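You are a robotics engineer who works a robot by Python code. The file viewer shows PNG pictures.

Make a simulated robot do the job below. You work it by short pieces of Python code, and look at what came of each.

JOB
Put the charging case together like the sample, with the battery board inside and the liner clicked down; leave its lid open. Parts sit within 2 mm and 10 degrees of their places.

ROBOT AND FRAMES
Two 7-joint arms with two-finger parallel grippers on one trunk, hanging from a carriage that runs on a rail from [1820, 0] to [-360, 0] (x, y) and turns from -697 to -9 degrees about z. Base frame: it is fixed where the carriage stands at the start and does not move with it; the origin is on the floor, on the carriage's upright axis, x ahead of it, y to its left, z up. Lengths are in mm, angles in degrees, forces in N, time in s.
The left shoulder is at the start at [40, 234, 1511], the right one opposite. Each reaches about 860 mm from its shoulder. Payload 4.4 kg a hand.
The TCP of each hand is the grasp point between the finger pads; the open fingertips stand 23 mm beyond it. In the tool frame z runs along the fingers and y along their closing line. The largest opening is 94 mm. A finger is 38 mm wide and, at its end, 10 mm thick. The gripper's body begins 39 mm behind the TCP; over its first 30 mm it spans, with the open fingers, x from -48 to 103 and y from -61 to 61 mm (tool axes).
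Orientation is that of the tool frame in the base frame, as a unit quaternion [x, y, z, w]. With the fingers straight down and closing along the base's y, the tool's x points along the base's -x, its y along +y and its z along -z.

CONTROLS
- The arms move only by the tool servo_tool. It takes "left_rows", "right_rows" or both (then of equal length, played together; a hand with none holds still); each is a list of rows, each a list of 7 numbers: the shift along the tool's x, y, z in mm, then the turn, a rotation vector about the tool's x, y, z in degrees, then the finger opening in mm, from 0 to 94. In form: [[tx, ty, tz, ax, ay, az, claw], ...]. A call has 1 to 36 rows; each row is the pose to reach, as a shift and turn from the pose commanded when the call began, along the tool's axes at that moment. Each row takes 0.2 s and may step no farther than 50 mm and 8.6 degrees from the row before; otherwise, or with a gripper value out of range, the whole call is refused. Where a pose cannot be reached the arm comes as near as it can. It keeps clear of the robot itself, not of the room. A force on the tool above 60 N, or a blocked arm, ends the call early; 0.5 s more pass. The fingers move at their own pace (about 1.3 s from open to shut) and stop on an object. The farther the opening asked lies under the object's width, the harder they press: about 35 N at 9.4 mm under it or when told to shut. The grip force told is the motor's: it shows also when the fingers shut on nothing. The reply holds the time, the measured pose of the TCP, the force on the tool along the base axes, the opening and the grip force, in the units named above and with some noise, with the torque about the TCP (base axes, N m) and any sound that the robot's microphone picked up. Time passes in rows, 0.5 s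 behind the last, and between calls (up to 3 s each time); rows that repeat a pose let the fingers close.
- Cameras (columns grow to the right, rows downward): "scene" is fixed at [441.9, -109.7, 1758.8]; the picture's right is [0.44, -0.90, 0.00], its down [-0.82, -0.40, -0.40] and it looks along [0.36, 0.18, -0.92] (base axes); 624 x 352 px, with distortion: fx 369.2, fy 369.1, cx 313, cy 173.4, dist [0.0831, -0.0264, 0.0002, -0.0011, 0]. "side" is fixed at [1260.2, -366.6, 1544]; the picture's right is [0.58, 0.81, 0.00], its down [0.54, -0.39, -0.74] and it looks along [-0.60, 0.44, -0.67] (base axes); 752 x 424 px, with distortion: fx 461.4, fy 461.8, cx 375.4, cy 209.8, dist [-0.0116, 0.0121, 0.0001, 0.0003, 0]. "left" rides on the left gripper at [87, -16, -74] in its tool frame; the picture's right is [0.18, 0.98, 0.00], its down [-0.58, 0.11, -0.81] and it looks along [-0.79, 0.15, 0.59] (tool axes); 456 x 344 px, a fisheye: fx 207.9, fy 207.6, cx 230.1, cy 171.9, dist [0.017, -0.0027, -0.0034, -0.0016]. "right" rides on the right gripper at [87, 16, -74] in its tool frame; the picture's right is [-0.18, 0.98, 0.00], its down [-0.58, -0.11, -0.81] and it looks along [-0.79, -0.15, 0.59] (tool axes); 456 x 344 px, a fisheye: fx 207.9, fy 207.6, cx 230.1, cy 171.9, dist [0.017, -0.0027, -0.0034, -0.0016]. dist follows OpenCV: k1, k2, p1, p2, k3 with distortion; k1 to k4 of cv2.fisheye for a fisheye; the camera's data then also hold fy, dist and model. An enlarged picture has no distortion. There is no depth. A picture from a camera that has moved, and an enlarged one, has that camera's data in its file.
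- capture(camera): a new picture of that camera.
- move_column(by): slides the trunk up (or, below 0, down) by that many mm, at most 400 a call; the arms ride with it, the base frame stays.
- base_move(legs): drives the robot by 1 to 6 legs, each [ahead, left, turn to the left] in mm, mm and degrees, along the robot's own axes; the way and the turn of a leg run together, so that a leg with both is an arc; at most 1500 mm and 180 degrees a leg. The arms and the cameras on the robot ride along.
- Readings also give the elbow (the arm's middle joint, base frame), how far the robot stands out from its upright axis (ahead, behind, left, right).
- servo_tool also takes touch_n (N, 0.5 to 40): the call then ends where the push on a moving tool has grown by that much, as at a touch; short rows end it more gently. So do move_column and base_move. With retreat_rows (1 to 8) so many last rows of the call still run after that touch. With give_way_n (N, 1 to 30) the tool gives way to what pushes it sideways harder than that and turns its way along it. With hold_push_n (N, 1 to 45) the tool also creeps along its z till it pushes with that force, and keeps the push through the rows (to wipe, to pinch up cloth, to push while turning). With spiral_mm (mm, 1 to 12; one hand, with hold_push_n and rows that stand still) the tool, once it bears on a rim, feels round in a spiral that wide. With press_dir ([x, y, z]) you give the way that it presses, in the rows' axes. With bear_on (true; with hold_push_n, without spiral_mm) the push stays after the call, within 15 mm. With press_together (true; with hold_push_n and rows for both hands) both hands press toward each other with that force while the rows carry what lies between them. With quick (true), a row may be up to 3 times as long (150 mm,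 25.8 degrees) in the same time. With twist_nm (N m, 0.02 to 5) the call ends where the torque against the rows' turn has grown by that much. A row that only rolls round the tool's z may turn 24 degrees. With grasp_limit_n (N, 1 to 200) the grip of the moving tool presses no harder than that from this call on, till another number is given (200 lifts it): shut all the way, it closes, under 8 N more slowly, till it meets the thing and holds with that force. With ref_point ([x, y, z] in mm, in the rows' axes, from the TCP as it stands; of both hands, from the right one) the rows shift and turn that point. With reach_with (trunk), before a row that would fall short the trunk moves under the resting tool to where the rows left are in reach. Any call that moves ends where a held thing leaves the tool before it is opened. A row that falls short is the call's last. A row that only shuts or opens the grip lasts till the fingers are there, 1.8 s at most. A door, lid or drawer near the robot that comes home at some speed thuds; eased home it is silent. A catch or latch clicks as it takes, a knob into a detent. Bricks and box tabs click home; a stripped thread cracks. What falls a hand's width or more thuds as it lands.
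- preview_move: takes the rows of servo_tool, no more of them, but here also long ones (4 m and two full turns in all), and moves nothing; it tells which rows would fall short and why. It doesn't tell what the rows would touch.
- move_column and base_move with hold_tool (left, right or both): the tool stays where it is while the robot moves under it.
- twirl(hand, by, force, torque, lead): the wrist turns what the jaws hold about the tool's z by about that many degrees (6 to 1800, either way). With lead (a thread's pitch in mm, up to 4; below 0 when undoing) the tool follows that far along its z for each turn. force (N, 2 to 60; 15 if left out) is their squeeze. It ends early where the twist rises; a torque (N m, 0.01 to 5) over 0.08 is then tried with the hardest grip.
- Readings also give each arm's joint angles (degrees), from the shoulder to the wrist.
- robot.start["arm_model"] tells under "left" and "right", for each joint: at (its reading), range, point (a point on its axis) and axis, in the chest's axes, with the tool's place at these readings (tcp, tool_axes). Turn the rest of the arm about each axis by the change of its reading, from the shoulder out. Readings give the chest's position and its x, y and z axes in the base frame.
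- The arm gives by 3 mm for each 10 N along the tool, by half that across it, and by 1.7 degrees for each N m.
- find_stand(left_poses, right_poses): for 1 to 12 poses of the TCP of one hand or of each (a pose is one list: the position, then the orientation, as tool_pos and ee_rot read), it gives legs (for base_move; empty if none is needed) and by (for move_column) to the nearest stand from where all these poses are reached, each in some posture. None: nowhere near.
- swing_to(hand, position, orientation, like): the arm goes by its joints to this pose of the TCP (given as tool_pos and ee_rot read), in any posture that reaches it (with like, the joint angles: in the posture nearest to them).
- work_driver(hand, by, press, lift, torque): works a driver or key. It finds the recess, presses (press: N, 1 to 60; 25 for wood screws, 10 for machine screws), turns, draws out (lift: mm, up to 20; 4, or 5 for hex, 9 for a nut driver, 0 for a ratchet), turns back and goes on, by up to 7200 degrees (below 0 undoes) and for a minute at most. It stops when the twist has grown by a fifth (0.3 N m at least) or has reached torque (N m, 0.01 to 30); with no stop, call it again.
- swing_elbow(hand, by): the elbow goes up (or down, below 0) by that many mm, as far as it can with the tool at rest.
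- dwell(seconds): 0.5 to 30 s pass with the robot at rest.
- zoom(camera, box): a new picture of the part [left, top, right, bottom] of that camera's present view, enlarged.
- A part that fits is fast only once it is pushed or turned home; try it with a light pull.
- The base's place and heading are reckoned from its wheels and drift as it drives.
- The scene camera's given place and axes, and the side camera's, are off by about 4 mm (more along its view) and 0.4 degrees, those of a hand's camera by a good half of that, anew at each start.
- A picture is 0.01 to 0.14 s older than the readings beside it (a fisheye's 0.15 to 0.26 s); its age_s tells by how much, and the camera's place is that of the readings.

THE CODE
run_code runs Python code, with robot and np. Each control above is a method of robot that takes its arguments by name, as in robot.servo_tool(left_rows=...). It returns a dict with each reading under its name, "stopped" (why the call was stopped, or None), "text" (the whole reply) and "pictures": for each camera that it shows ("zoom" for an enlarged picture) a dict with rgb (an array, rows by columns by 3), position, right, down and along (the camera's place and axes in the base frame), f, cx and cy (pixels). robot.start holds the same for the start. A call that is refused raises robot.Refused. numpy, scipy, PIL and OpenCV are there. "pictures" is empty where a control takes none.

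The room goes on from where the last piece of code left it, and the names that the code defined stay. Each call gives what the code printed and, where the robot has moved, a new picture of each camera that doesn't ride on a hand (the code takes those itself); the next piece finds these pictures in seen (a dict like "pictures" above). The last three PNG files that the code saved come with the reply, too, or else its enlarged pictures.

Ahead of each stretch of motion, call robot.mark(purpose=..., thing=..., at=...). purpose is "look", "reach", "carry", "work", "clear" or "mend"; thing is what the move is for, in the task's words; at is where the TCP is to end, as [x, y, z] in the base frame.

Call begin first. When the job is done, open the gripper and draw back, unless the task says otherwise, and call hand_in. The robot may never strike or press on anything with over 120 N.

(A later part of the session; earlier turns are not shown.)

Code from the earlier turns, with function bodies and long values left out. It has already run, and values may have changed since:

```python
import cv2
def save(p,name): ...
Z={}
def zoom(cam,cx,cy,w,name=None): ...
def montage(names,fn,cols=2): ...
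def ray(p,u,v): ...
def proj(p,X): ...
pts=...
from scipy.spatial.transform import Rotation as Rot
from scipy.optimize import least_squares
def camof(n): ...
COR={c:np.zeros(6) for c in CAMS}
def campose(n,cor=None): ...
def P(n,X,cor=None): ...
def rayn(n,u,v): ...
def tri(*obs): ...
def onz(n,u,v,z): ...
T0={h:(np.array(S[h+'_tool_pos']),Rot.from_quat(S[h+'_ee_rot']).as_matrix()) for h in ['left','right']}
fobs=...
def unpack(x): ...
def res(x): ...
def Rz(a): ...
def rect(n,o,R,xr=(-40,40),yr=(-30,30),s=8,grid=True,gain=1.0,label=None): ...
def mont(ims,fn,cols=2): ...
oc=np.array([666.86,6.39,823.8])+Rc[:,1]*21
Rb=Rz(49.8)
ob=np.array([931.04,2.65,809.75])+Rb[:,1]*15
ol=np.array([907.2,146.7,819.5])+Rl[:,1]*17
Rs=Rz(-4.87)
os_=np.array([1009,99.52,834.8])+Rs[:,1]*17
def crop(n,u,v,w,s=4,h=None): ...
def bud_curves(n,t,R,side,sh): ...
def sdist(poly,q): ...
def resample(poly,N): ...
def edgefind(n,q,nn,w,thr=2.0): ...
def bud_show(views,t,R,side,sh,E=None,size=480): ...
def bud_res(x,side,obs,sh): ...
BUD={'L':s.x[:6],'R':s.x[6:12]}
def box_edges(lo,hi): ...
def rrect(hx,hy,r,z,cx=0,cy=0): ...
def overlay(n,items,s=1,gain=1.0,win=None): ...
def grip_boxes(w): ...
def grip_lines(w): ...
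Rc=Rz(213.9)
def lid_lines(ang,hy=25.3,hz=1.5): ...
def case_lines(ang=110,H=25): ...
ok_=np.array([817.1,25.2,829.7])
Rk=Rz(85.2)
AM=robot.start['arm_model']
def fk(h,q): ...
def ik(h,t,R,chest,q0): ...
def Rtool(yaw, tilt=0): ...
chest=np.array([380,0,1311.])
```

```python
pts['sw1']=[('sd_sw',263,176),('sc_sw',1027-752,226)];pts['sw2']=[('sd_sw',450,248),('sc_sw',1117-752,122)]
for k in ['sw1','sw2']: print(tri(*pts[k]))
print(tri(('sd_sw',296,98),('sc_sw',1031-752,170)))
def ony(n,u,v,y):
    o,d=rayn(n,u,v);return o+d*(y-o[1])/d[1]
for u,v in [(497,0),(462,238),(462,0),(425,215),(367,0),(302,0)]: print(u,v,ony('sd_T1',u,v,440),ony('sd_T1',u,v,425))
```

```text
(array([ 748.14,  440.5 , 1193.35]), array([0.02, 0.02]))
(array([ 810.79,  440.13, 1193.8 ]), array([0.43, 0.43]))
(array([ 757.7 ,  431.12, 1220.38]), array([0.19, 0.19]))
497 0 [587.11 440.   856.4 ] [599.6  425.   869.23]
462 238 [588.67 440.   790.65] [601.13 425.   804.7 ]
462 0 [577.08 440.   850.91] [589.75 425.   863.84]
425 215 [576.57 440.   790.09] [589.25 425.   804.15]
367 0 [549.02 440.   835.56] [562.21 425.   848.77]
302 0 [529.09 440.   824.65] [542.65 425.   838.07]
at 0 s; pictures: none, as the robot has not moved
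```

```python
def ikb(h,t,R,base,q0):
    B=Rz(base[1]);c=np.array([base[0],0,base[2]])
    q,e,el=ik(h,B.T@(np.array(t)-c),B.T@R,np.zeros(3),q0);return q,round(e,1),B@el+c
for j4 in (2,20,40,60):
    q=np.array(AM['right']['at']);q[3]=j4;pp=fk('right',q)[2];print(j4,np.linalg.norm(pp[5]-pp[1]))
for base in [(370,-12,1321)]:
  for h,nm,t,R,q7 in [('right','board',[920,12,835],Rtool(139.8),70),('right','case',[678,-11,828],Rtool(303.9),-70),('right','caseup',[678,-11,930],Rtool(303.9),-70),
  ('left','liner',[920,136,838],Rtool(141.6),0),('left','wait',[740,190,880],Rtool(130),0),('left','case',[678,-11,845],Rtool(123.9),0),('left','caseup',[678,-11,920],Rtool(123.9),0),('left','budL',[847,-62,840],Rtool(83,12),-60),
  ('left','budR',[1046,37,840],Rtool(161.4,40),0),('left','blk',[800,46,850],Rtool(-5,-24.5),-140),('left','blk2',[819,45,853],Rtool(-5),-140)]:
    q0=np.array(AM[h]['at']);q0[6]=q7;print(h,nm,*ikb(h,t,R,base,q0))
```

```text
2 700.8943185498964
20 700.1986250642898
40 679.3193343122064
60 637.9144040269922
right board [ 56.8  -17.72 -89.96  29.3   64.4  -68.09  80.24] 0.0 [ 674.45 -157.38 1130.93]
right case [ 38.06  10.22 -89.45  97.08  38.2  -87.86 -48.27] 0.0 [ 578.77 -320.47 1026.66]
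right caseup [ 48.93  10.65 -89.92 110.46  49.38 -96.48 -38.52] 0.0 [ 628.08 -333.8  1075.47]
left liner [ 21.89  20.   -25.31  82.33  26.6  -94.76  -5.69] 0.0 [ 637.57  300.84 1000.72]
left wait [  -8.43   20.     -9.49  121.68   19.04 -108.51  -18.83] 0.0 [462.62 345.93 966.58]
left case [  13.64   19.64  -58.23  111.36   22.29 -100.96   18.06] 0.0 [577.91 298.5  973.4 ]
left caseup [  19.13   20.    -58.35  121.43   28.92 -112.02   24.13] 0.0 [610.16 293.91 985.24]
left budL [ 38.87  18.77 -66.92  83.03  48.64 -75.31 -30.11] 0.0 [ 709.95  262.66 1045.38]
left budR [ 35.58  19.09 -48.62  65.1   16.72 -45.68  34.43] 0.0 [ 700.96  271.8  1038.92]
left blk [   6.11   20.    -39.71  109.41    0.77  -84.74 -130.14] 0.0 [541.36 314.93 966.81]
left blk2 [  18.65   20.    -40.62   98.65   27.41  -99.51 -131.29] 0.0 [614.78 298.96 988.52]
at 0 s; pictures: none, as the robot has not moved
```

```python
for base in [(360,-20,1381),(390,-20,1381),(390,-16,1381)]:
  print(base)
  for h,nm,t,R,q7 in [('left','board',[920,12,835],Rtool(139.8),0),('left','caseF',[678,-11,828],Rtool(303.9),-150),('left','caseFup',[678,-11,930],Rtool(303.9),-150),
  ('left','liner',[920,136,838],Rtool(141.6),0),('left','budL',[847,-62,840],Rtool(83,12),-60),
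  ('left','budR',[1046,37,840],Rtool(161.4,40),0),('left','blk',[800,46,850],Rtool(-5,-24.5),-140)]:
    q0=np.array(AM[h]['at']);q0[6]=q7;print(h,nm,*ikb(h,t,R,base,q0))
```

```text
(360, -20, 1381)
left board [ 29.81  20.   -44.77  67.57  34.74 -79.74   9.08] 0.0 [ 700.54  239.74 1080.13]
left caseF [   3.92   20.    -48.65  102.07   16.06  -89.41 -166.52] 0.0 [ 556.52  290.7  1023.27]
left caseFup [   5.21   20.    -44.88  118.55   18.62 -107.01 -164.84] 0.0 [ 565.87  288.71 1024.99]
left liner [ 14.45  20.   -14.23  76.87  22.5  -87.1   -9.92] 0.0 [ 629.81  279.84 1045.2 ]
left budL [ 26.88  19.91 -51.92  78.06  40.55 -72.6  -37.33] 0.0 [ 682.78  243.   1068.12]
left budR [ 28.12  20.   -36.64  58.17  12.62 -37.78  31.29] 0.0 [ 695.04  245.11 1076.77]
left blk [  -1.84   20.    -30.88  103.02   -2.61  -74.69 -129.44] 0.0 [ 530.83  307.49 1022.88]
(390, -20, 1381)
left board [ 24.75  20.   -41.64  74.43  30.95 -82.73  10.71] 0.0 [ 706.07  249.89 1064.7 ]
left caseF [   1.29   20.    -50.42  104.67   13.59  -89.81 -164.17] 0.0 [ 570.13  296.04 1021.33]
left caseFup [   2.82   20.    -47.5   121.31   16.25 -107.5  -162.29] 0.0 [ 580.59  293.28 1022.63]
left liner [  9.74  20.   -13.52  83.24  21.55 -88.62  -8.15] 0.0 [ 633.72  289.72 1036.8 ]
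left budL [ 22.87  20.   -50.63  83.38  37.06 -74.52 -35.  ] 0.0 [ 692.54  251.41 1056.81]
left budR [ 22.34  20.   -32.64  66.25   8.56 -41.4   31.8 ] 0.0 [ 696.83  257.17 1060.15]
left blk [  -5.3    20.    -31.94  106.4    -5.28  -75.41 -127.68] 0.0 [ 540.04  314.56 1022.46]
(390, -16, 1381)
left board [ 32.3   19.91 -54.78  70.37  37.93 -78.56  14.22] 0.0 [ 721.6   256.38 1085.62]
left caseF [   6.41   20.    -56.8   102.65   16.22  -89.23 -162.73] 0.0 [ 576.66  297.94 1024.25]
left caseFup [   7.84   20.    -53.17  119.16   19.03 -106.75 -160.8 ] 0.0 [ 587.    296.09 1026.4 ]
left liner [ 14.39  20.   -20.81  79.92  23.47 -87.33  -6.79] 0.0 [ 637.7   295.18 1043.68]
left budL [ 29.95  19.28 -61.5   79.93  42.08 -70.79 -32.37] 0.0 [ 706.42  254.74 1074.25]
left budR [ 28.56  19.43 -43.8   61.83  10.74 -39.36  36.64] 0.0 [ 706.46  261.43 1075.24]
left blk [  -1.07   20.    -37.12  104.22   -4.1   -75.53 -127.36] 0.0 [ 541.02  315.3  1022.18]
at 0 s; pictures: none, as the robot has not moved
```

```python
robot.mark(purpose='reach',thing='battery board',at=[920,12,835])
r=robot.base_move(legs=[[400,0,-20]]);print(r['text'])
if not r['stopped'] and r['robot x, y, heading'][0]>350 and r['robot x, y, heading'][2]<-15:
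    r=robot.move_column(by=-130);print(r['text'])
LAST=r
```

```text
t: 2.8
left_tool_pos: [906.6, 47.9, 1140.3]
left_ee_rot: [0.174, 0.985, -0.001, 0.0]
left_ft_force: [0.6, 1.1, 1.0]
left_torque: [0.01, 0.01, 0.04]
left_width: 93.8
left_grasp_force: 0.0
left_joint angles: [21.4, 21.3, -23.3, 104.8, 30.0, -114.6, 29.6]
left_elbow: [696.9, 270.5, 1190.7]
right_tool_pos: [860.9, -403.1, 1111.0]
right_ee_rot: [0.173, 0.985, -0.001, 0.001]
right_ft_force: [-1.0, 0.3, 0.3]
right_torque: [-0.01, 0.01, 0.0]
right_width: 93.8
right_grasp_force: 0.0
right_joint angles: [39.5, 21.6, -38.2, 75.8, 38.5, -98.0, 28.1]
right_elbow: [535.1, -429.5, 1249.2]
trunk travel left (down, up): [-648.0, 122.0]
robot x, y, heading: [390.5, -0.6, -20.0]
stands out: [634.0, 94.0, 434.0, 437.0]
chest position: [388.6, -0.8, 1510.0]
chest axes: [[0.9396, -0.3423, 0.0], [0.3423, 0.9396, 0.0001], [-0.0001, -0.0001, 1.0]]
t: 4.9
left_tool_pos: [906.5, 46.9, 1011.2]
left_ee_rot: [0.174, 0.985, -0.001, 0.0]
left_ft_force: [0.2, 0.1, -0.7]
left_torque: [-0.01, -0.01, -0.02]
left_width: 93.8
left_grasp_force: 0.1
left_joint angles: [21.3, 21.3, -23.2, 104.8, 30.0, -114.6, 29.6]
left_elbow: [698.3, 270.7, 1061.8]
right_tool_pos: [861.6, -404.1, 981.9]
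right_ee_rot: [0.173, 0.985, -0.001, 0.001]
right_ft_force: [0.3, 0.0, 0.5]
right_torque: [-0.03, 0.0, 0.0]
right_width: 93.8
right_grasp_force: 0.0
right_joint angles: [39.6, 21.7, -38.2, 75.8, 38.6, -98.0, 28.1]
right_elbow: [537.2, -432.5, 1121.8]
trunk travel left (down, up): [-518.0, 252.0]
robot x, y, heading: [391.0, -0.6, -20.0]
stands out: [634.0, 94.0, 434.0, 437.0]
chest position: [389.3, 1.3, 1381.3]
chest axes: [[0.9395, -0.3425, 0.0002], [0.3425, 0.9395, 0.0], [-0.0001, 0.0001, 1.0]]
at 5 s; pictures: scene, side
```

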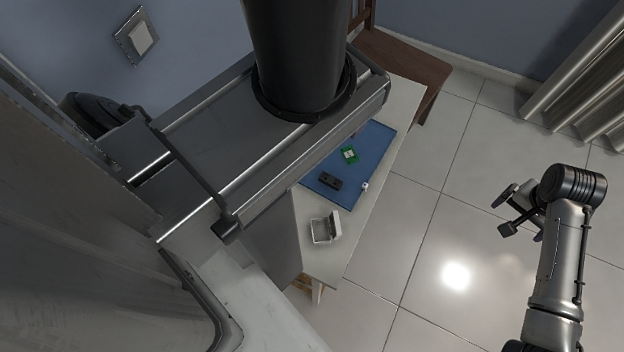

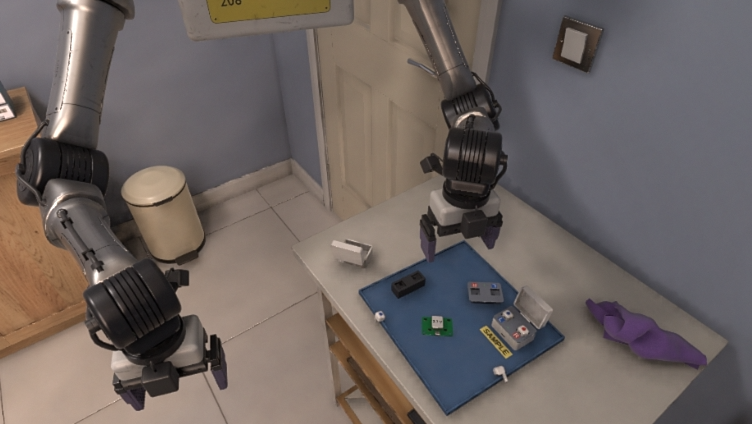

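```python
def pose(r,h='left'): return np.array(r[h+'_tool_pos'],float),Rot.from_quat(r[h+'_ee_rot']).as_matrix()
STOP={'l0':T0['left']}
def fish(p,X):
    X=np.array(X,float)-p['position'];x,y,z=X@p['right'],X@p['down'],X@p['along'];rr=np.hypot(x,y);th=np.arctan2(rr,z);k=p['dist']
    td=th*(1+k[0]*th**2+k[1]*th**4+k[2]*th**6+k[3]*th**8);return np.array([p['cx']+p['f']*td*x/rr,p['cy']+p['fy']*td*y/rr])
def hcap(tag):
    Z[tag]=robot.capture(camera='left')['pictures']['left'];STOP[tag]=pose(LAST)
def hz(tag,name,X,size,minw=76):
    p=Z[tag];u,v=fish(p,X);w=max(minw,size*p['f']/np.linalg.norm(np.array(X)-p['position']))
    w=min(w,340);u=np.clip(u,w/2,456-w/2);v=np.clip(v,w/2,344-w/2)
    Z[tag+'_'+name]=robot.zoom(camera='left',box=[float(u-w/2),float(v-w/2),float(u+w/2),float(v+w/2)])['pictures']['zoom'];return tag+'_'+name
def fz(cam,name,X,w=64):
    p=robot.start['pictures'][cam];Y=np.array(X,float)-p['position'];x,y=Y@p['right']/(Y@p['along']),Y@p['down']/(Y@p['along']);r2=x*x+y*y
    k=(0.0831,-0.0264) if cam=='scene' else (-0.0116,0.0121);s=1+k[0]*r2+k[1]*r2*r2
    zoom(cam,float(p['cx']+p['f']*x*s+2),float(p['cy']+p['f']*y*s+2),w,name);return name
hcap('l1')
ns=[hz('l1','board',ob,80),hz('l1','liner',ol,80),hz('l1','smp',os_,80),hz('l1','budR',BUD['R'][:3],60),hz('l1','budL',BUD['L'][:3],60)]
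montage(['l1']+ns,'a.png',3)
t,R=pose(LAST);fz('side','sd_g1',t,130)
mont([overlay('sd_g1',[(grip_lines(94),t,R,(0,255,0))],s=1.5,gain=1.4),overlay('sd_g1',[],s=1.5,gain=1.4)],'b.png',1)
print(Z['l1']['position'],R.T@(Z['l1']['position']-t))
for k,n in [('hole1','board'),('hole2','board'),('led','liner'),('sled','smp'),('budR dot','budR'),('budL dot','budL')]: print(k,P('l1_'+n,tri(*pts[k])[0]))
```

```text
[ 820.8   60.  1084.7] [ 84.98 -17.2  -73.5 ]
hole1 [[149.07 279.79]]
hole2 [[288.47 360.96]]
led [[223.68 233.39]]
sled [[139.96 265.78]]
budR dot [[228.69 238.53]]
budL dot [[262.54 227.13]]
at 5 s; pictures: a.png, b.png
```

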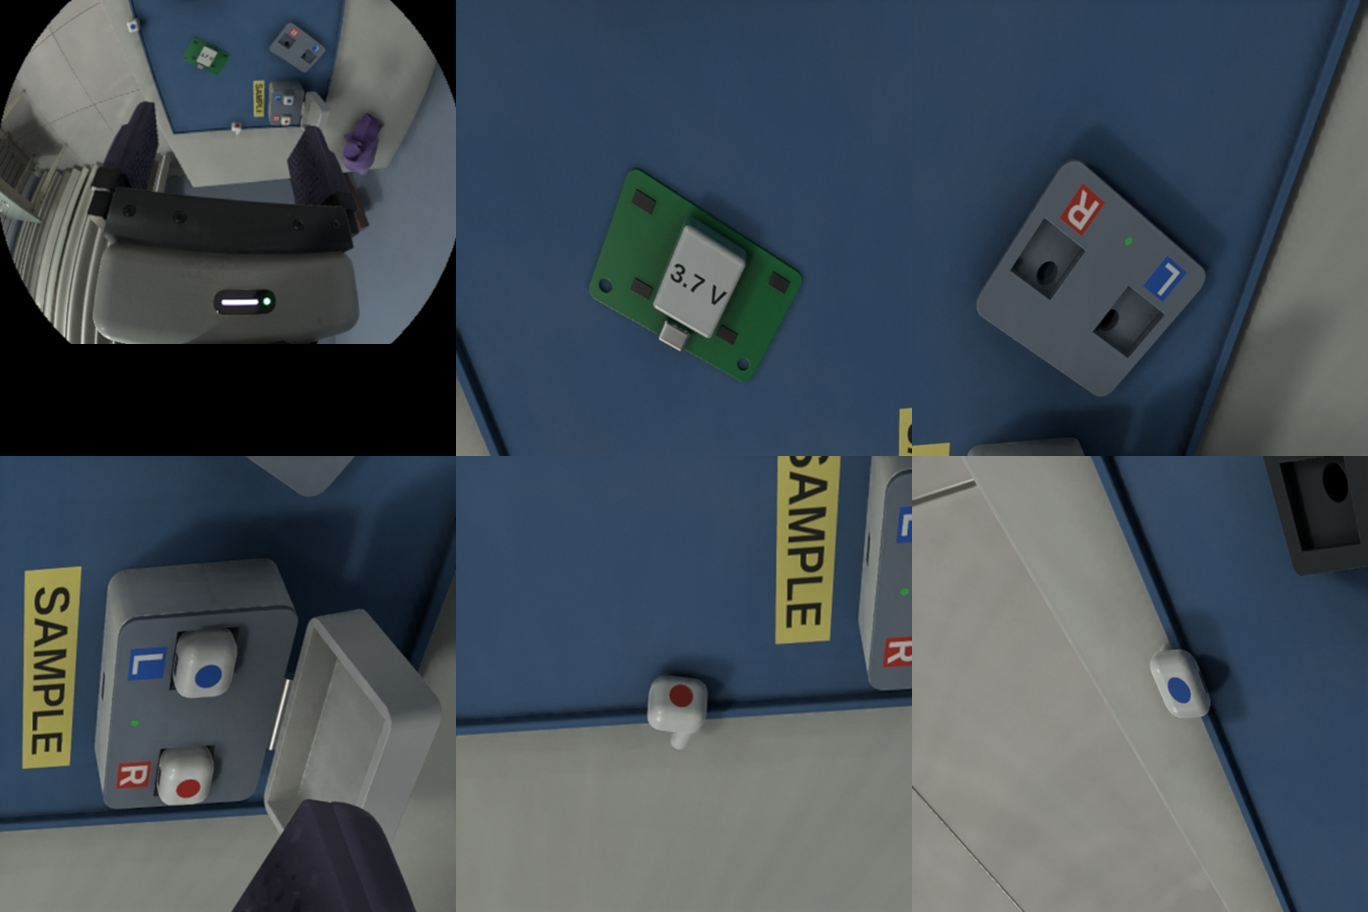

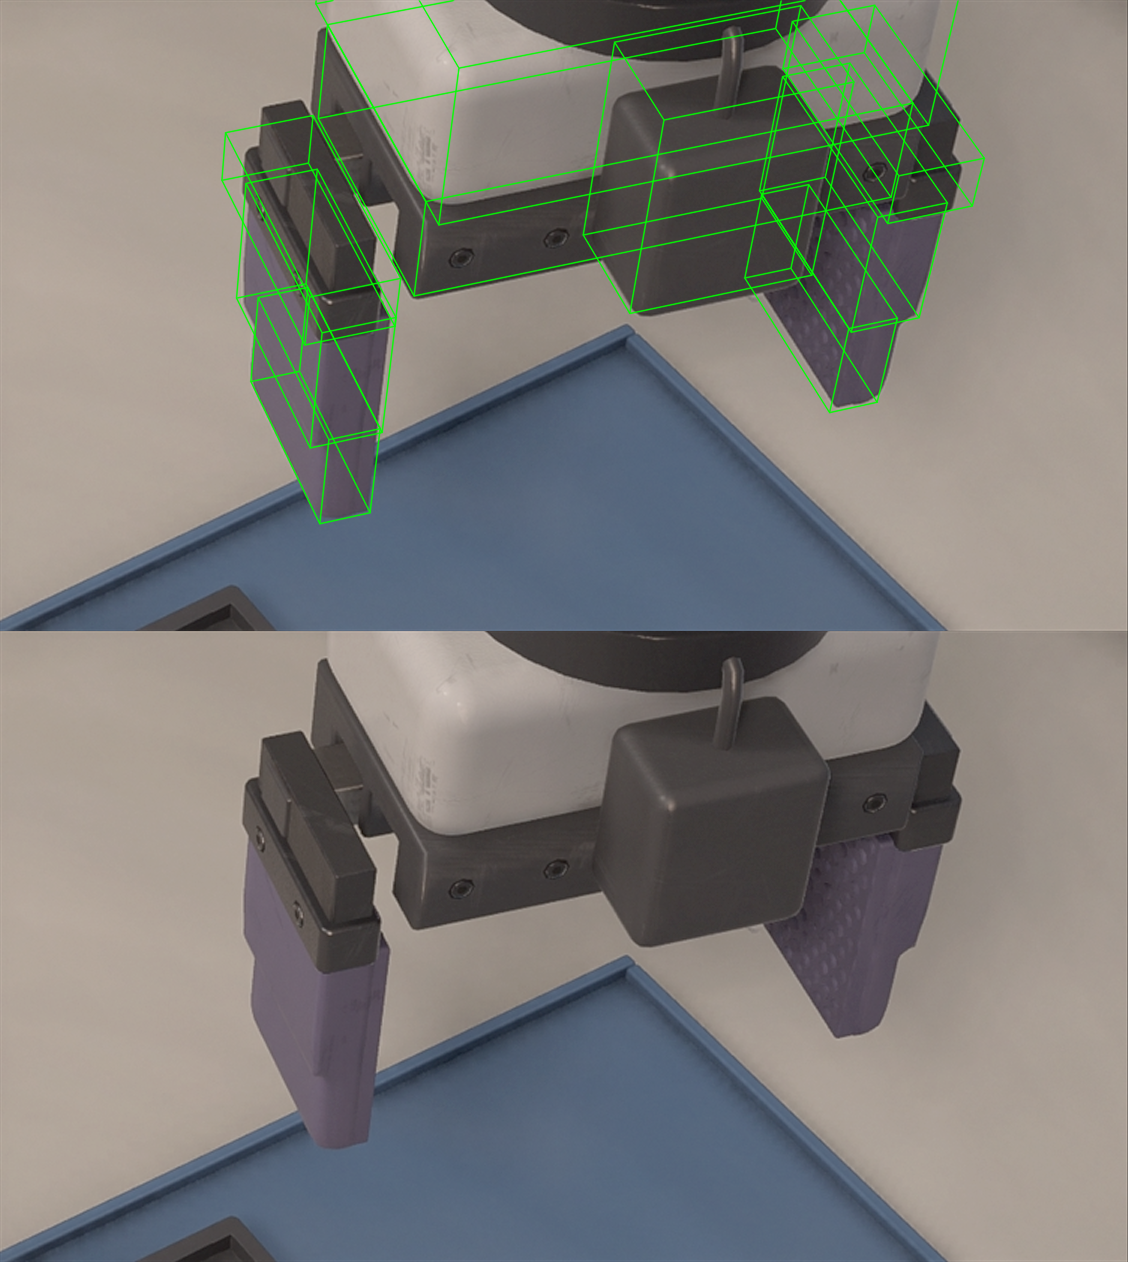

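```python
from scipy.interpolate import PchipInterpolator, CubicSpline
for k,o in {'hole1':('l1_board',605-456,285),'hole2':('l1_board',742.5-456,364),'chip1':('l1_board',644-456,201.5),'chip2':('l1_board',779.5-456,282),
 'led':('l1_liner',1128.5-912,241),'L':('l1_liner',1165.5-912,279),'R':('l1_liner',1082-912,210),'sled':('l1_smp',134.5,722.5-456),'sLdot':('l1_smp',208,676-456),'sRdot':('l1_smp',188,788.5-456),
 'budR dot':('l1_budR',680.5-456,695.5-456),'budL dot':('l1_budL',1178.5-912,690-456)}.items(): pts[k].append(o)
CMD={'t':np.array([906.55,47.4,1010.8]),'yaw':160.0,'tilt':0.0,'w':94.0};CMD['R']=Rtool(160.0)
def rows_from(poses):
    t0,R0=CMD['t'],CMD['R']
    return [[*map(float,R0.T@(t-t0)),*map(float,np.degrees(Rot.from_matrix(R0.T@R).as_rotvec())),float(w)] for t,R,w in poses]
def plan(wps,vmax=40,amax=8.2,nmin=2):
    # wps: (pos, yaw, tilt, opening); smooth curve through them, eased at both ends
    K=np.array([[*CMD['t'],CMD['yaw'],CMD['tilt'],CMD['w'],CMD.get('roll',0)]]+[[*w[0],w[1],w[2],w[3],w[4] if len(w)>4 else 0] for w in wps],float)
    def cost(K):
        d=np.diff(K,axis=0);return np.maximum(np.maximum(np.linalg.norm(d[:,:3],axis=1)/vmax,np.linalg.norm(d[:,[3,4,6]],axis=1)/amax),1e-4)
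    s=np.r_[0,np.cumsum(cost(K))];f=PchipInterpolator(s,K);u=np.linspace(0,s[-1],400);L=np.r_[0,np.cumsum(cost(f(u)))]
    n=nmin
    while True:
        v=np.minimum(1,np.minimum(np.arange(1,n+1)*.4,np.arange(n,0,-1)*.3))
        if v.sum()>=L[-1]:break
        n+=1
    Q=f(np.interp(np.cumsum(v)/v.sum()*L[-1],L,u));Q[-1]=K[-1];return Q
def RQ(q): return Rtool(q[3],q[4])@Rot.from_euler('x',q[6],degrees=True).as_matrix()
def brief(r): print({k:r[k] for k in ['t','stopped','left_tool_pos','left_ft_force','left_torque','left_width','left_grasp_force','left_joint angles','left_elbow']},[l for l in r['text'].split('\n') if not l.startswith(('t:','left_','right_','trunk','robot x','stands','chest'))])
def run(Q,**kw):
    global LAST
    r=robot.servo_tool(left_rows=rows_from([(q[:3],RQ(q),q[5]) for q in Q]),**kw);LAST=r
    q=Q[-1];CMD.update(t=np.array(q[:3]),yaw=q[3],tilt=q[4],w=q[5],roll=q[6],R=RQ(q));brief(r);return r
def go(wps,vmax=40,amax=8.2,nmin=2,**kw): return run(plan(wps,vmax,amax,nmin),**kw)
obc=ob+Rb[:,1]*-0.8;print(obc)
Q=plan([([obc[0],obc[1],880],139.8,0,34)],vmax=35)
pv=[(q[:3],RQ(q),q[5]) for q in Q]+[(np.array([800,0,930]),Rtool(40),20),(np.array([678,-11,930]),Rtool(-56.1),20),(np.array([678,-11,828]),Rtool(-56.1),20)]
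print(robot.preview_move(left_rows=rows_from(pv))['text'])
robot.mark(purpose='reach',thing='battery board',at=[float(obc[0]),float(obc[1]),835])
run(Q)
hcap('l2');ns=[hz('l2','board',obc,75),hz('l2','smp',os_,80),hz('l2','budL',BUD['L'][:3],50),hz('l2','mC',[1052,-83,812],60)]
montage(['l2']+ns,'a.png',3)
t,R=pose(LAST);print(R.T@(Z['l2']['position']-t))
```

```text
[920.19  11.82 809.75]
every row is in reach
{'t': 6.6, 'stopped': None, 'left_tool_pos': [920.2, 10.9, 879.8], 'left_ft_force': [0.4, -0.1, -0.7], 'left_torque': [0.0, 0.0, 0.0], 'left_width': 34.6, 'left_grasp_force': 0.0, 'left_joint angles': [25.3, 21.6, -40.0, 82.0, 32.0, -90.0, 12.6], 'left_elbow': [712.7, 259.8, 1070.5]} ["left joints allow a turn about the tool's z of: [210.0, -180.0]"]
[ 86.45 -15.99 -73.42]
at 7 s; pictures: scene, side, a.png
```

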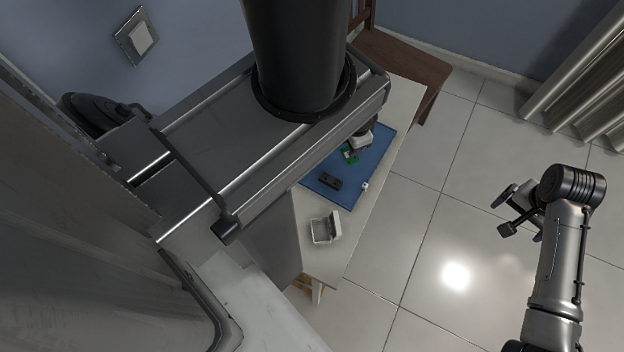

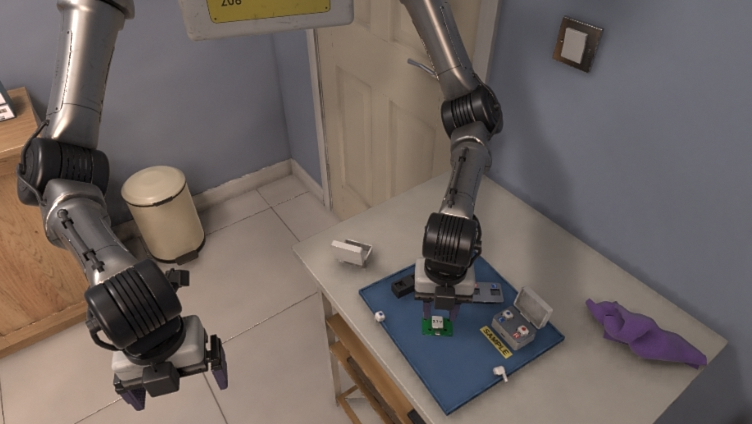

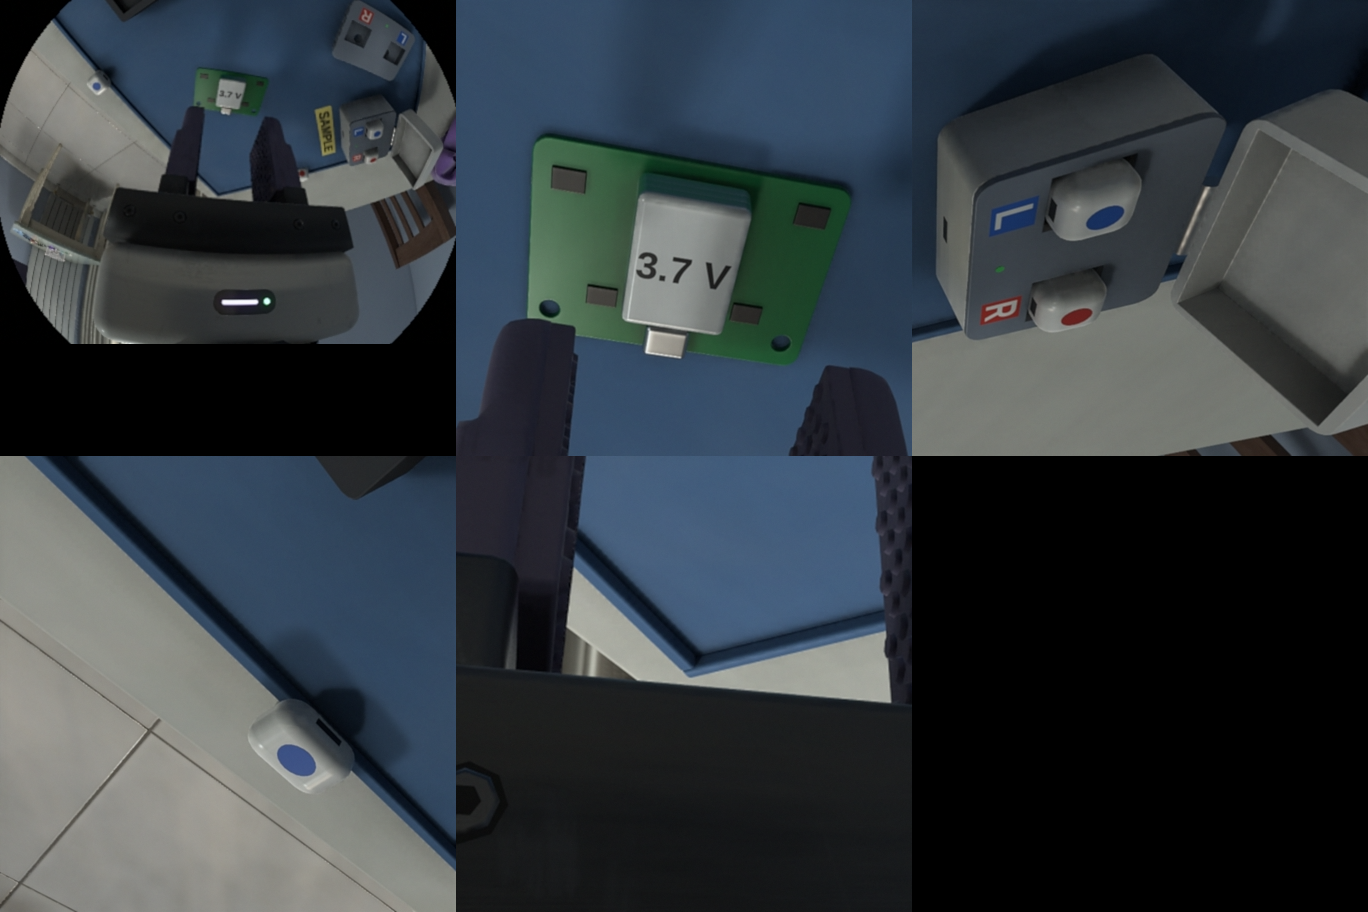

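```python
hz('l2','liner',ol,80);t,R=pose(LAST);hz('l2','fin',t+R@[0,0,15],55)
fz('side','sd_g2',t+[0,0,-20],75);fz('scene','sc_g2',t+[0,0,-20],60)
mont([overlay(n,[],gain=1.6,s=1.5) for n in ['l2_liner','l2_fin']],'a.png')
mont([overlay(n,it,gain=1.6) for it in ([],[(grip_lines(34)[:12]+grip_lines(34)[36:48],t,R,(0,255,0))]) for n in ['sd_g2','sc_g2']],'b.png')
for k in ['left0','l1','l2']:
    p=Z[k];Rcam=np.stack([p['right'],p['down'],p['along']],1)
    print(p['position'],np.degrees(Rot.from_matrix(Rcam@np.stack([Z['left0'][a] for a in('right','down','along')],1).T).as_rotvec()))
```

```text
[ 383.9  203.7 1214.9] [-0.  0.  0.]
[ 820.8   60.  1084.7] [ -0.17   0.01 -20.02]
[844.1  54.3 953.6] [ -0.03   0.29 -40.12]
at 7 s; pictures: a.png, b.png
```

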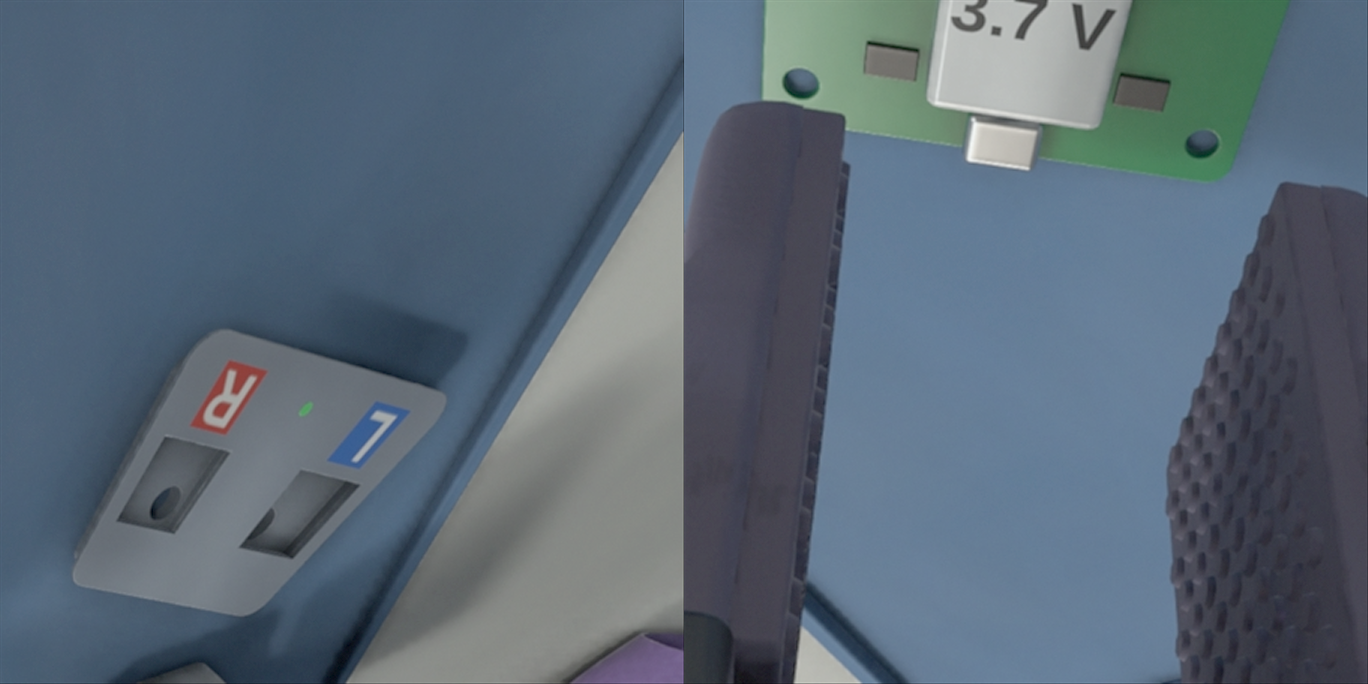

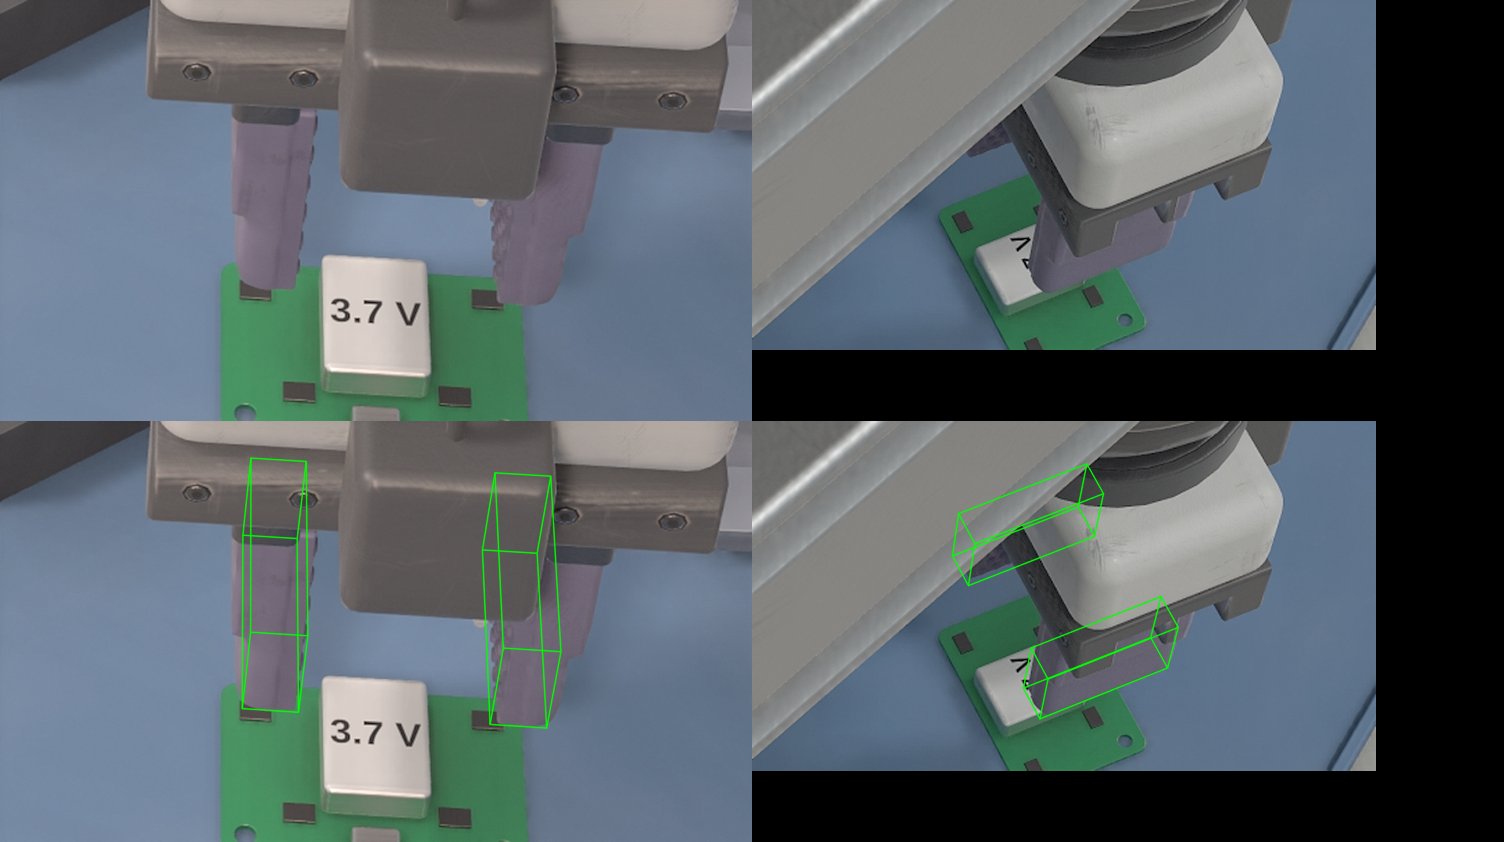

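```python
for k,o in {'hole1':('l2_board',549.5-456,308),'hole2':('l2_board',780.5-456,343),'chip1':('l2_board',568.5-456,180.5),'chip2':('l2_board',812.5-456,217),
 'led':('l2_liner',306/1.5,409.5/1.5),'sled':('l2_smp',999.5-912,269),'sLdot':('l2_smp',1106-912,217),'sRdot':('l2_smp',1076-912,317),
 'budL dot':('l2_budL',296.5,760-456)}.items(): pts[k].append(o)
Z['l0']=Z['left0']
def SE(t,R): M=np.eye(4);M[:3,:3]=R;M[:3,3]=t;return M
def dSE(x): return SE(x[:3],Rot.from_rotvec(np.radians(x[3:6])).as_matrix())
def lg(M): return np.r_[M[:3,3],np.degrees(Rot.from_matrix(M[:3,:3]).as_rotvec())]
inv=np.linalg.inv
def given(p):
    U,_,V=np.linalg.svd(np.stack([p['right'],p['down'],p['along']],1));return SE(p['position'],U@V)
MG=inv(SE(*STOP['l0']))@given(Z['l0'])
MG=MG@dSE(np.mean([lg(inv(MG)@inv(SE(*STOP[k]))@given(Z[k])) for k in STOP],0))
MOUNT=MG@dSE(COR['left'])
TOOL={k:SE(*STOP[k]) for k in STOP}
FIX={c:given(Z[n])@dSE(COR[c]) for c,n in [('side','sd_A'),('scene','sc_A'),('right','r0_case')]}
FIX0={c:given(Z[n]) for c,n in [('side','sd_A'),('scene','sc_A'),('right','r0_case')]}
def campose(n,cor=None):
    M=TOOL[n.split('_')[0]]@MOUNT if n[0]=='l' else FIX[camof(n)]
    return M[:3,3],M[:3,:3]
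def app(M,X): return np.array(X,float)@M[:3,:3].T+M[:3,3]
screws=[('l0',1,-2,'l0_f1',255,883-456),('l0',1,-1,'l0_f1',402,893-456),('l0',1,1,'l0_f2',599-456,878-456),('l0',1,2,'l0_f2',724-456,886-456),
('l2',-1,-2,'sd_g2',196,73),('l2',-1,-1,'sd_g2',303,78),('l2',-1,1,'sd_g2',565,95),('l2',-1,2,'sd_g2',671,101),
('l1',-1,-2,'sd_g1',461/1.5,257/1.5),('l1',-1,-1,'sd_g1',556/1.5,238/1.5),('l1',-1,2,'sd_g1',875/1.5,171/1.5),
('l0',-1,-2,'sd_gl',1080-752,194),('l0',-1,-1,'sd_gl',1124-752,183),('l0',-1,2,'sd_gl',1267-752,142),('l2',1,-2,'sc_g2',1064-752,217),('l2',1,-1,'sc_g2',1031-752,159)]
tips=[('l0',sx,sy,n,u,v,94) for h,sx,sy,n,u,v in fobs if h=='left']+[('l2',1,-1,'l2_fin',159/1.5,114/1.5,34.2),('l2',1,1,'l2_fin',597/1.5,183/1.5,34.2),('l2',-1,-1,'sd_g2',297,288,34.2),('l2',-1,1,'sd_g2',496,301,34.2),('l1',-1,-1,'sd_g1',367/1.5,510/1.5,94),('l1',-1,1,'sd_g1',838/1.5,407/1.5,94)]
def bundle(stops):
    global MOUNT,GP,PX
    keys=list(pts);ns=len(stops)
    def setx(x):
        global MOUNT
        for i,c in enumerate(FIX0): FIX[c]=FIX0[c]@dSE(x[6*i:6*i+6])
        MOUNT=MG@dSE(x[18:24])
        for i,k in enumerate(stops): TOOL[k]=SE(*STOP[k])@dSE(x[36+6*i:42+6*i])
        return x[30:36],x[36+6*ns:].reshape(-1,3)
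    def res(x):
        g,X=setx(x);r=[x[:6]/[4,4,8,.4,.4,.4],x[6:12]/[4,4,8,.4,.4,.4],x[12:18]/[3,3,3,.3,.3,.3],x[18:24]/[2,2,3,.25,.25,.25]]
        for i,k in enumerate(stops):
            f=4 if k=='l0' else 1;sg=np.array([.5*f,.5*f,.5,.1,.1,.1*f])
            r+=[x[36+6*i:42+6*i]/sg,lg(inv(TOOL[k])@given(Z[k])@inv(MG@dSE(x[24:30])))/sg]
        for k,Xk in zip(keys,X):
            for n,u,v in pts[k]: r.append((P(n,Xk)[0]-[u,v])/(1.5 if k[0] in 'mTc' and k[:2]!='ch' else .7))
        for k,a,b,n,u,v in screws: r.append((P(n,app(TOOL[k],[a*g[0],np.sign(b)*g[abs(b)],g[3]]))[0]-[u,v])/1.2)
        for k,a,b,n,u,v,w in tips: r.append((P(n,app(TOOL[k],[a*g[4],b*(w/2+g[5]),23]))[0]-[u,v])/2)
        zs=np.array([X[keys.index(k),2] for k in ['mA','mB','mC','mD']]);r.append((zs-zs.mean())/.3)
        return np.concatenate(r)
    x0=np.r_[np.concatenate([lg(inv(FIX0[c])@FIX[c]) for c in FIX0]),lg(inv(MG)@MOUNT),np.zeros(6),25,20,36,-48,18.3,.5,np.concatenate([lg(inv(SE(*STOP[k]))@TOOL[k]) for k in stops]),np.array([tri(*pts[k])[0] for k in keys]).ravel()]
    s=least_squares(res,x0,loss='soft_l1',max_nfev=15,x_scale='jac');GP,X=setx(s.x);PX=dict(zip(keys,X))
    print('cost',s.cost,len(s.fun)-len(x0),'grip',GP,'mount',MOUNT[:3,3],s.x[18:24]);print(s.x[36:36+6*ns].reshape(-1,6))
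import time;t_=time.time();bundle(['l0','l1','l2']);print(time.time()-t_)
for k in pts: print(k,PX[k],tri(*pts[k])[1])
```

```text
cost 47.61954429612432 165 grip [ 26.35  21.59  39.39 -48.03  18.6    0.91] mount [ 91.36 -16.57 -75.53] [ 1.38 -1.64 -5.35 -0.03 -0.18  0.15]
[[-0.11 -0.61 -0.01 -0.14  0.    0.1 ]
 [ 0.01  0.17 -0.22  0.05  0.01  0.01]
 [-0.49  0.32 -0.19 -0.09  0.01 -0.02]]
2.7878541946411133
budL dot [845.76 -64.51 825.21] [0.03 0.05 0.27 0.23]
hole1 [915.36 -15.82 809.04] [0.12 0.24 0.15 0.06]
hole2 [946.27  20.98 809.12] [0.03 0.21 0.12 0.13]
chip1 [895.97   3.14 809.83] [0.03 0.08 0.11 0.15]
chip2 [923.49  37.53 809.84] [0.07 0.13 0.25 0.1 ]
usb [932.45   1.21 812.17] [0.05 0.05]
bat [916.96  14.19 817.47] [0.05 0.05]
led [907.07 146.64 818.83] [0.07 0.1  0.04 0.14 0.14 0.13]
L [920.37 161.18 818.51] [0.46 0.26 0.88 0.05 0.32]
R [896.07 130.52 818.67] [0.08 0.33 0.24 0.44 0.2 ]
blk1 [806.33  -2.63 828.82] [0.03 0.03]
blk2 [827.6   53.07 829.36] [0.08 0.08]
case in1 [691.64  22.87 823.7 ] [0.35 0.68 0.43 0.77]
case in2 [641.99 -10.15 822.88] [0.34 0.2  0.46 0.69]
mA [788.89 205.98 811.32] [0.31 0.36 1.06 1.07]
mB [766.66 -59.6  811.31] [0.21 0.21]
mC [1051.95  -82.88  811.17] [0. 0.]
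mD [1073.99  182.53  811.1 ] [0.05 0.05]
T2 [ 565.67 -108.05  796.65] [0.28 0.28]
sled [1008.81   99.65  833.9 ] [0.12 0.05 0.27 0.2  0.08]
sLdot [990.66 118.29 841.9 ] [0.03 0.17 0.21 0.16 0.16]
sRdot [1029.68  114.97  842.08] [0.09 0.1  0.07 0.21 0.12]
budR dot [1047.17   36.47  818.24] [0.06 0.09 0.13]
sw1 [ 748.17  440.55 1192.49] [0.15 0.15]
sw2 [ 810.58  440.25 1192.64] [0.31 0.31]
at 7 s; pictures: none, as the robot has not moved
```

```python
def yawof(v): return np.degrees(np.arctan2(v[1],v[0]))
zb=809.08
h1=onz('l2_board',549.5-456,308,zb);h2=onz('l2_board',780.5-456,343,zb);print(h1,h2,np.linalg.norm(h2-h1),yawof(h2-h1))
Rb=Rz(yawof(h2-h1));obc=(h1+h2)/2+Rb[:,1]*14.2
fl=lambda w: grip_lines(w)[:12]+grip_lines(w)[36:48]
mont([rect('l2_board',obc,Rb,(-35,35),(-25,25),10,gain=1.5),overlay('l2_fin',[(fl(35.5),TOOL['l2'][:3,3],TOOL['l2'][:3,:3],(0,255,0))],gain=2,s=1.5),
 overlay('l0_f1',[(fl(95.5),TOOL['l0'][:3,3],TOOL['l0'][:3,:3],(0,255,0))],gain=2,s=1.5),overlay('l0_f2',[(fl(95.5),TOOL['l0'][:3,3],TOOL['l0'][:3,:3],(0,255,0))],gain=2,s=1.5)],'a.png')
print(obc,TOOL['l2'],yawof(TOOL['l2'][:,0]),CMD['t'],app(inv(TOOL['l2']),obc))
```

```text
[915.3  -15.78 809.08] [946.19  20.93 809.08] 47.98285111615905 49.919287995785254
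[919.88  11.72 809.08] [[ -0.76   0.65  -0.   920.78]
 [  0.65   0.76   0.    10.82]
 [  0.     0.    -1.   879.99]
 [  0.     0.     0.     1.  ]] 139.78461971761348 [920.19  11.82 880.  ] [ 0.94 -0.04 70.92]
at 7 s; pictures: a.png
```

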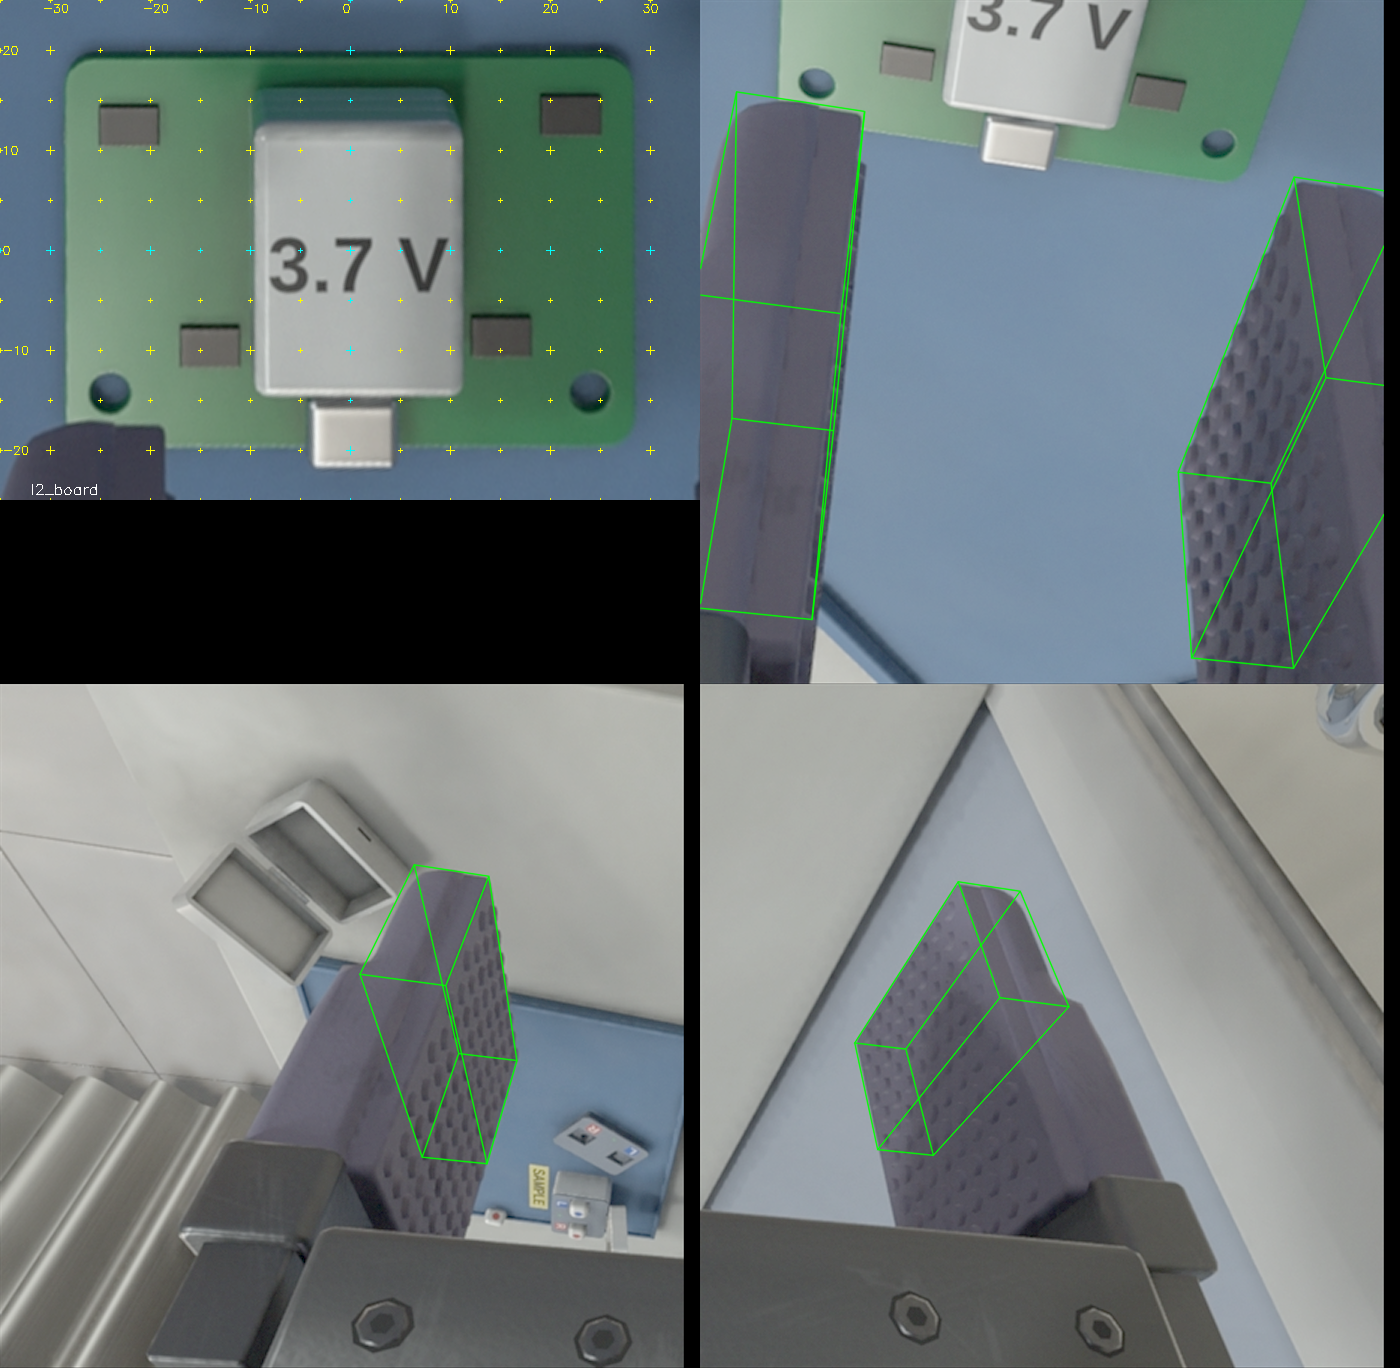

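```python
OFF=TOOL['l2'][:3,3]-CMD['t']
tg=obc+[0,0,25.2]-OFF
go([(tg,139.9,0,28)],vmax=16)
hcap('l3');TOOL['l3']=SE(*STOP['l3']);hz('l3','board',obc,75)
def blob(n,X,R,rad,dark=True,ch=None):
    # centre of a round mark/hole on the plane (X,R) by radial edge fit
    X=np.array(X,float)
    for w in (1.3,.7,.4):
        th=np.linspace(0,2*np.pi,40,endpoint=False);D=np.outer(np.cos(th),R[:,0])+np.outer(np.sin(th),R[:,1])
        q=P(n,X+rad*D);nn=P(n,X+(rad+1)*D)-q;sc=np.linalg.norm(nn,axis=1)
        e,ok=edgefind(n,q,nn/sc[:,None],max(2,w*sc.mean()));Y=[]
        for u,v in e[ok]:
            o,d=rayn(n,u,v);Y.append(((o+d*((X-o)@R[:,2])/(d@R[:,2]))-X)@R[:,:2])
        Y=np.array(Y);s=least_squares(lambda x:np.linalg.norm(Y-x[:2],axis=1)-x[2],[0,0,rad],loss='soft_l1',f_scale=.1);X=X+R[:,:2]@s.x[:2]
    return X,P(n,X)[0],s.x[2],np.abs(s.fun).mean()
mont([rect('l3_board',obc,Rb,(-35,35),(-25,25),10,gain=1.5),overlay('l3_board',[],s=1.3)],'a.png')
```

```text
{'t': 7.9, 'stopped': None, 'left_tool_pos': [920.7, 13.2, 834.7], 'left_ft_force': [0.3, -0.1, 0.0], 'left_torque': [0.01, -0.03, 0.02], 'left_width': 28.3, 'left_grasp_force': 0.0, 'left_joint angles': [24.4, 19.7, -40.8, 74.1, 30.6, -82.6, 10.1], 'left_elbow': [703.5, 247.6, 1065.4]} ["left joints allow a turn about the tool's z of: [200.0, -190.0]"]
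at 8 s; pictures: scene, side, a.png
```

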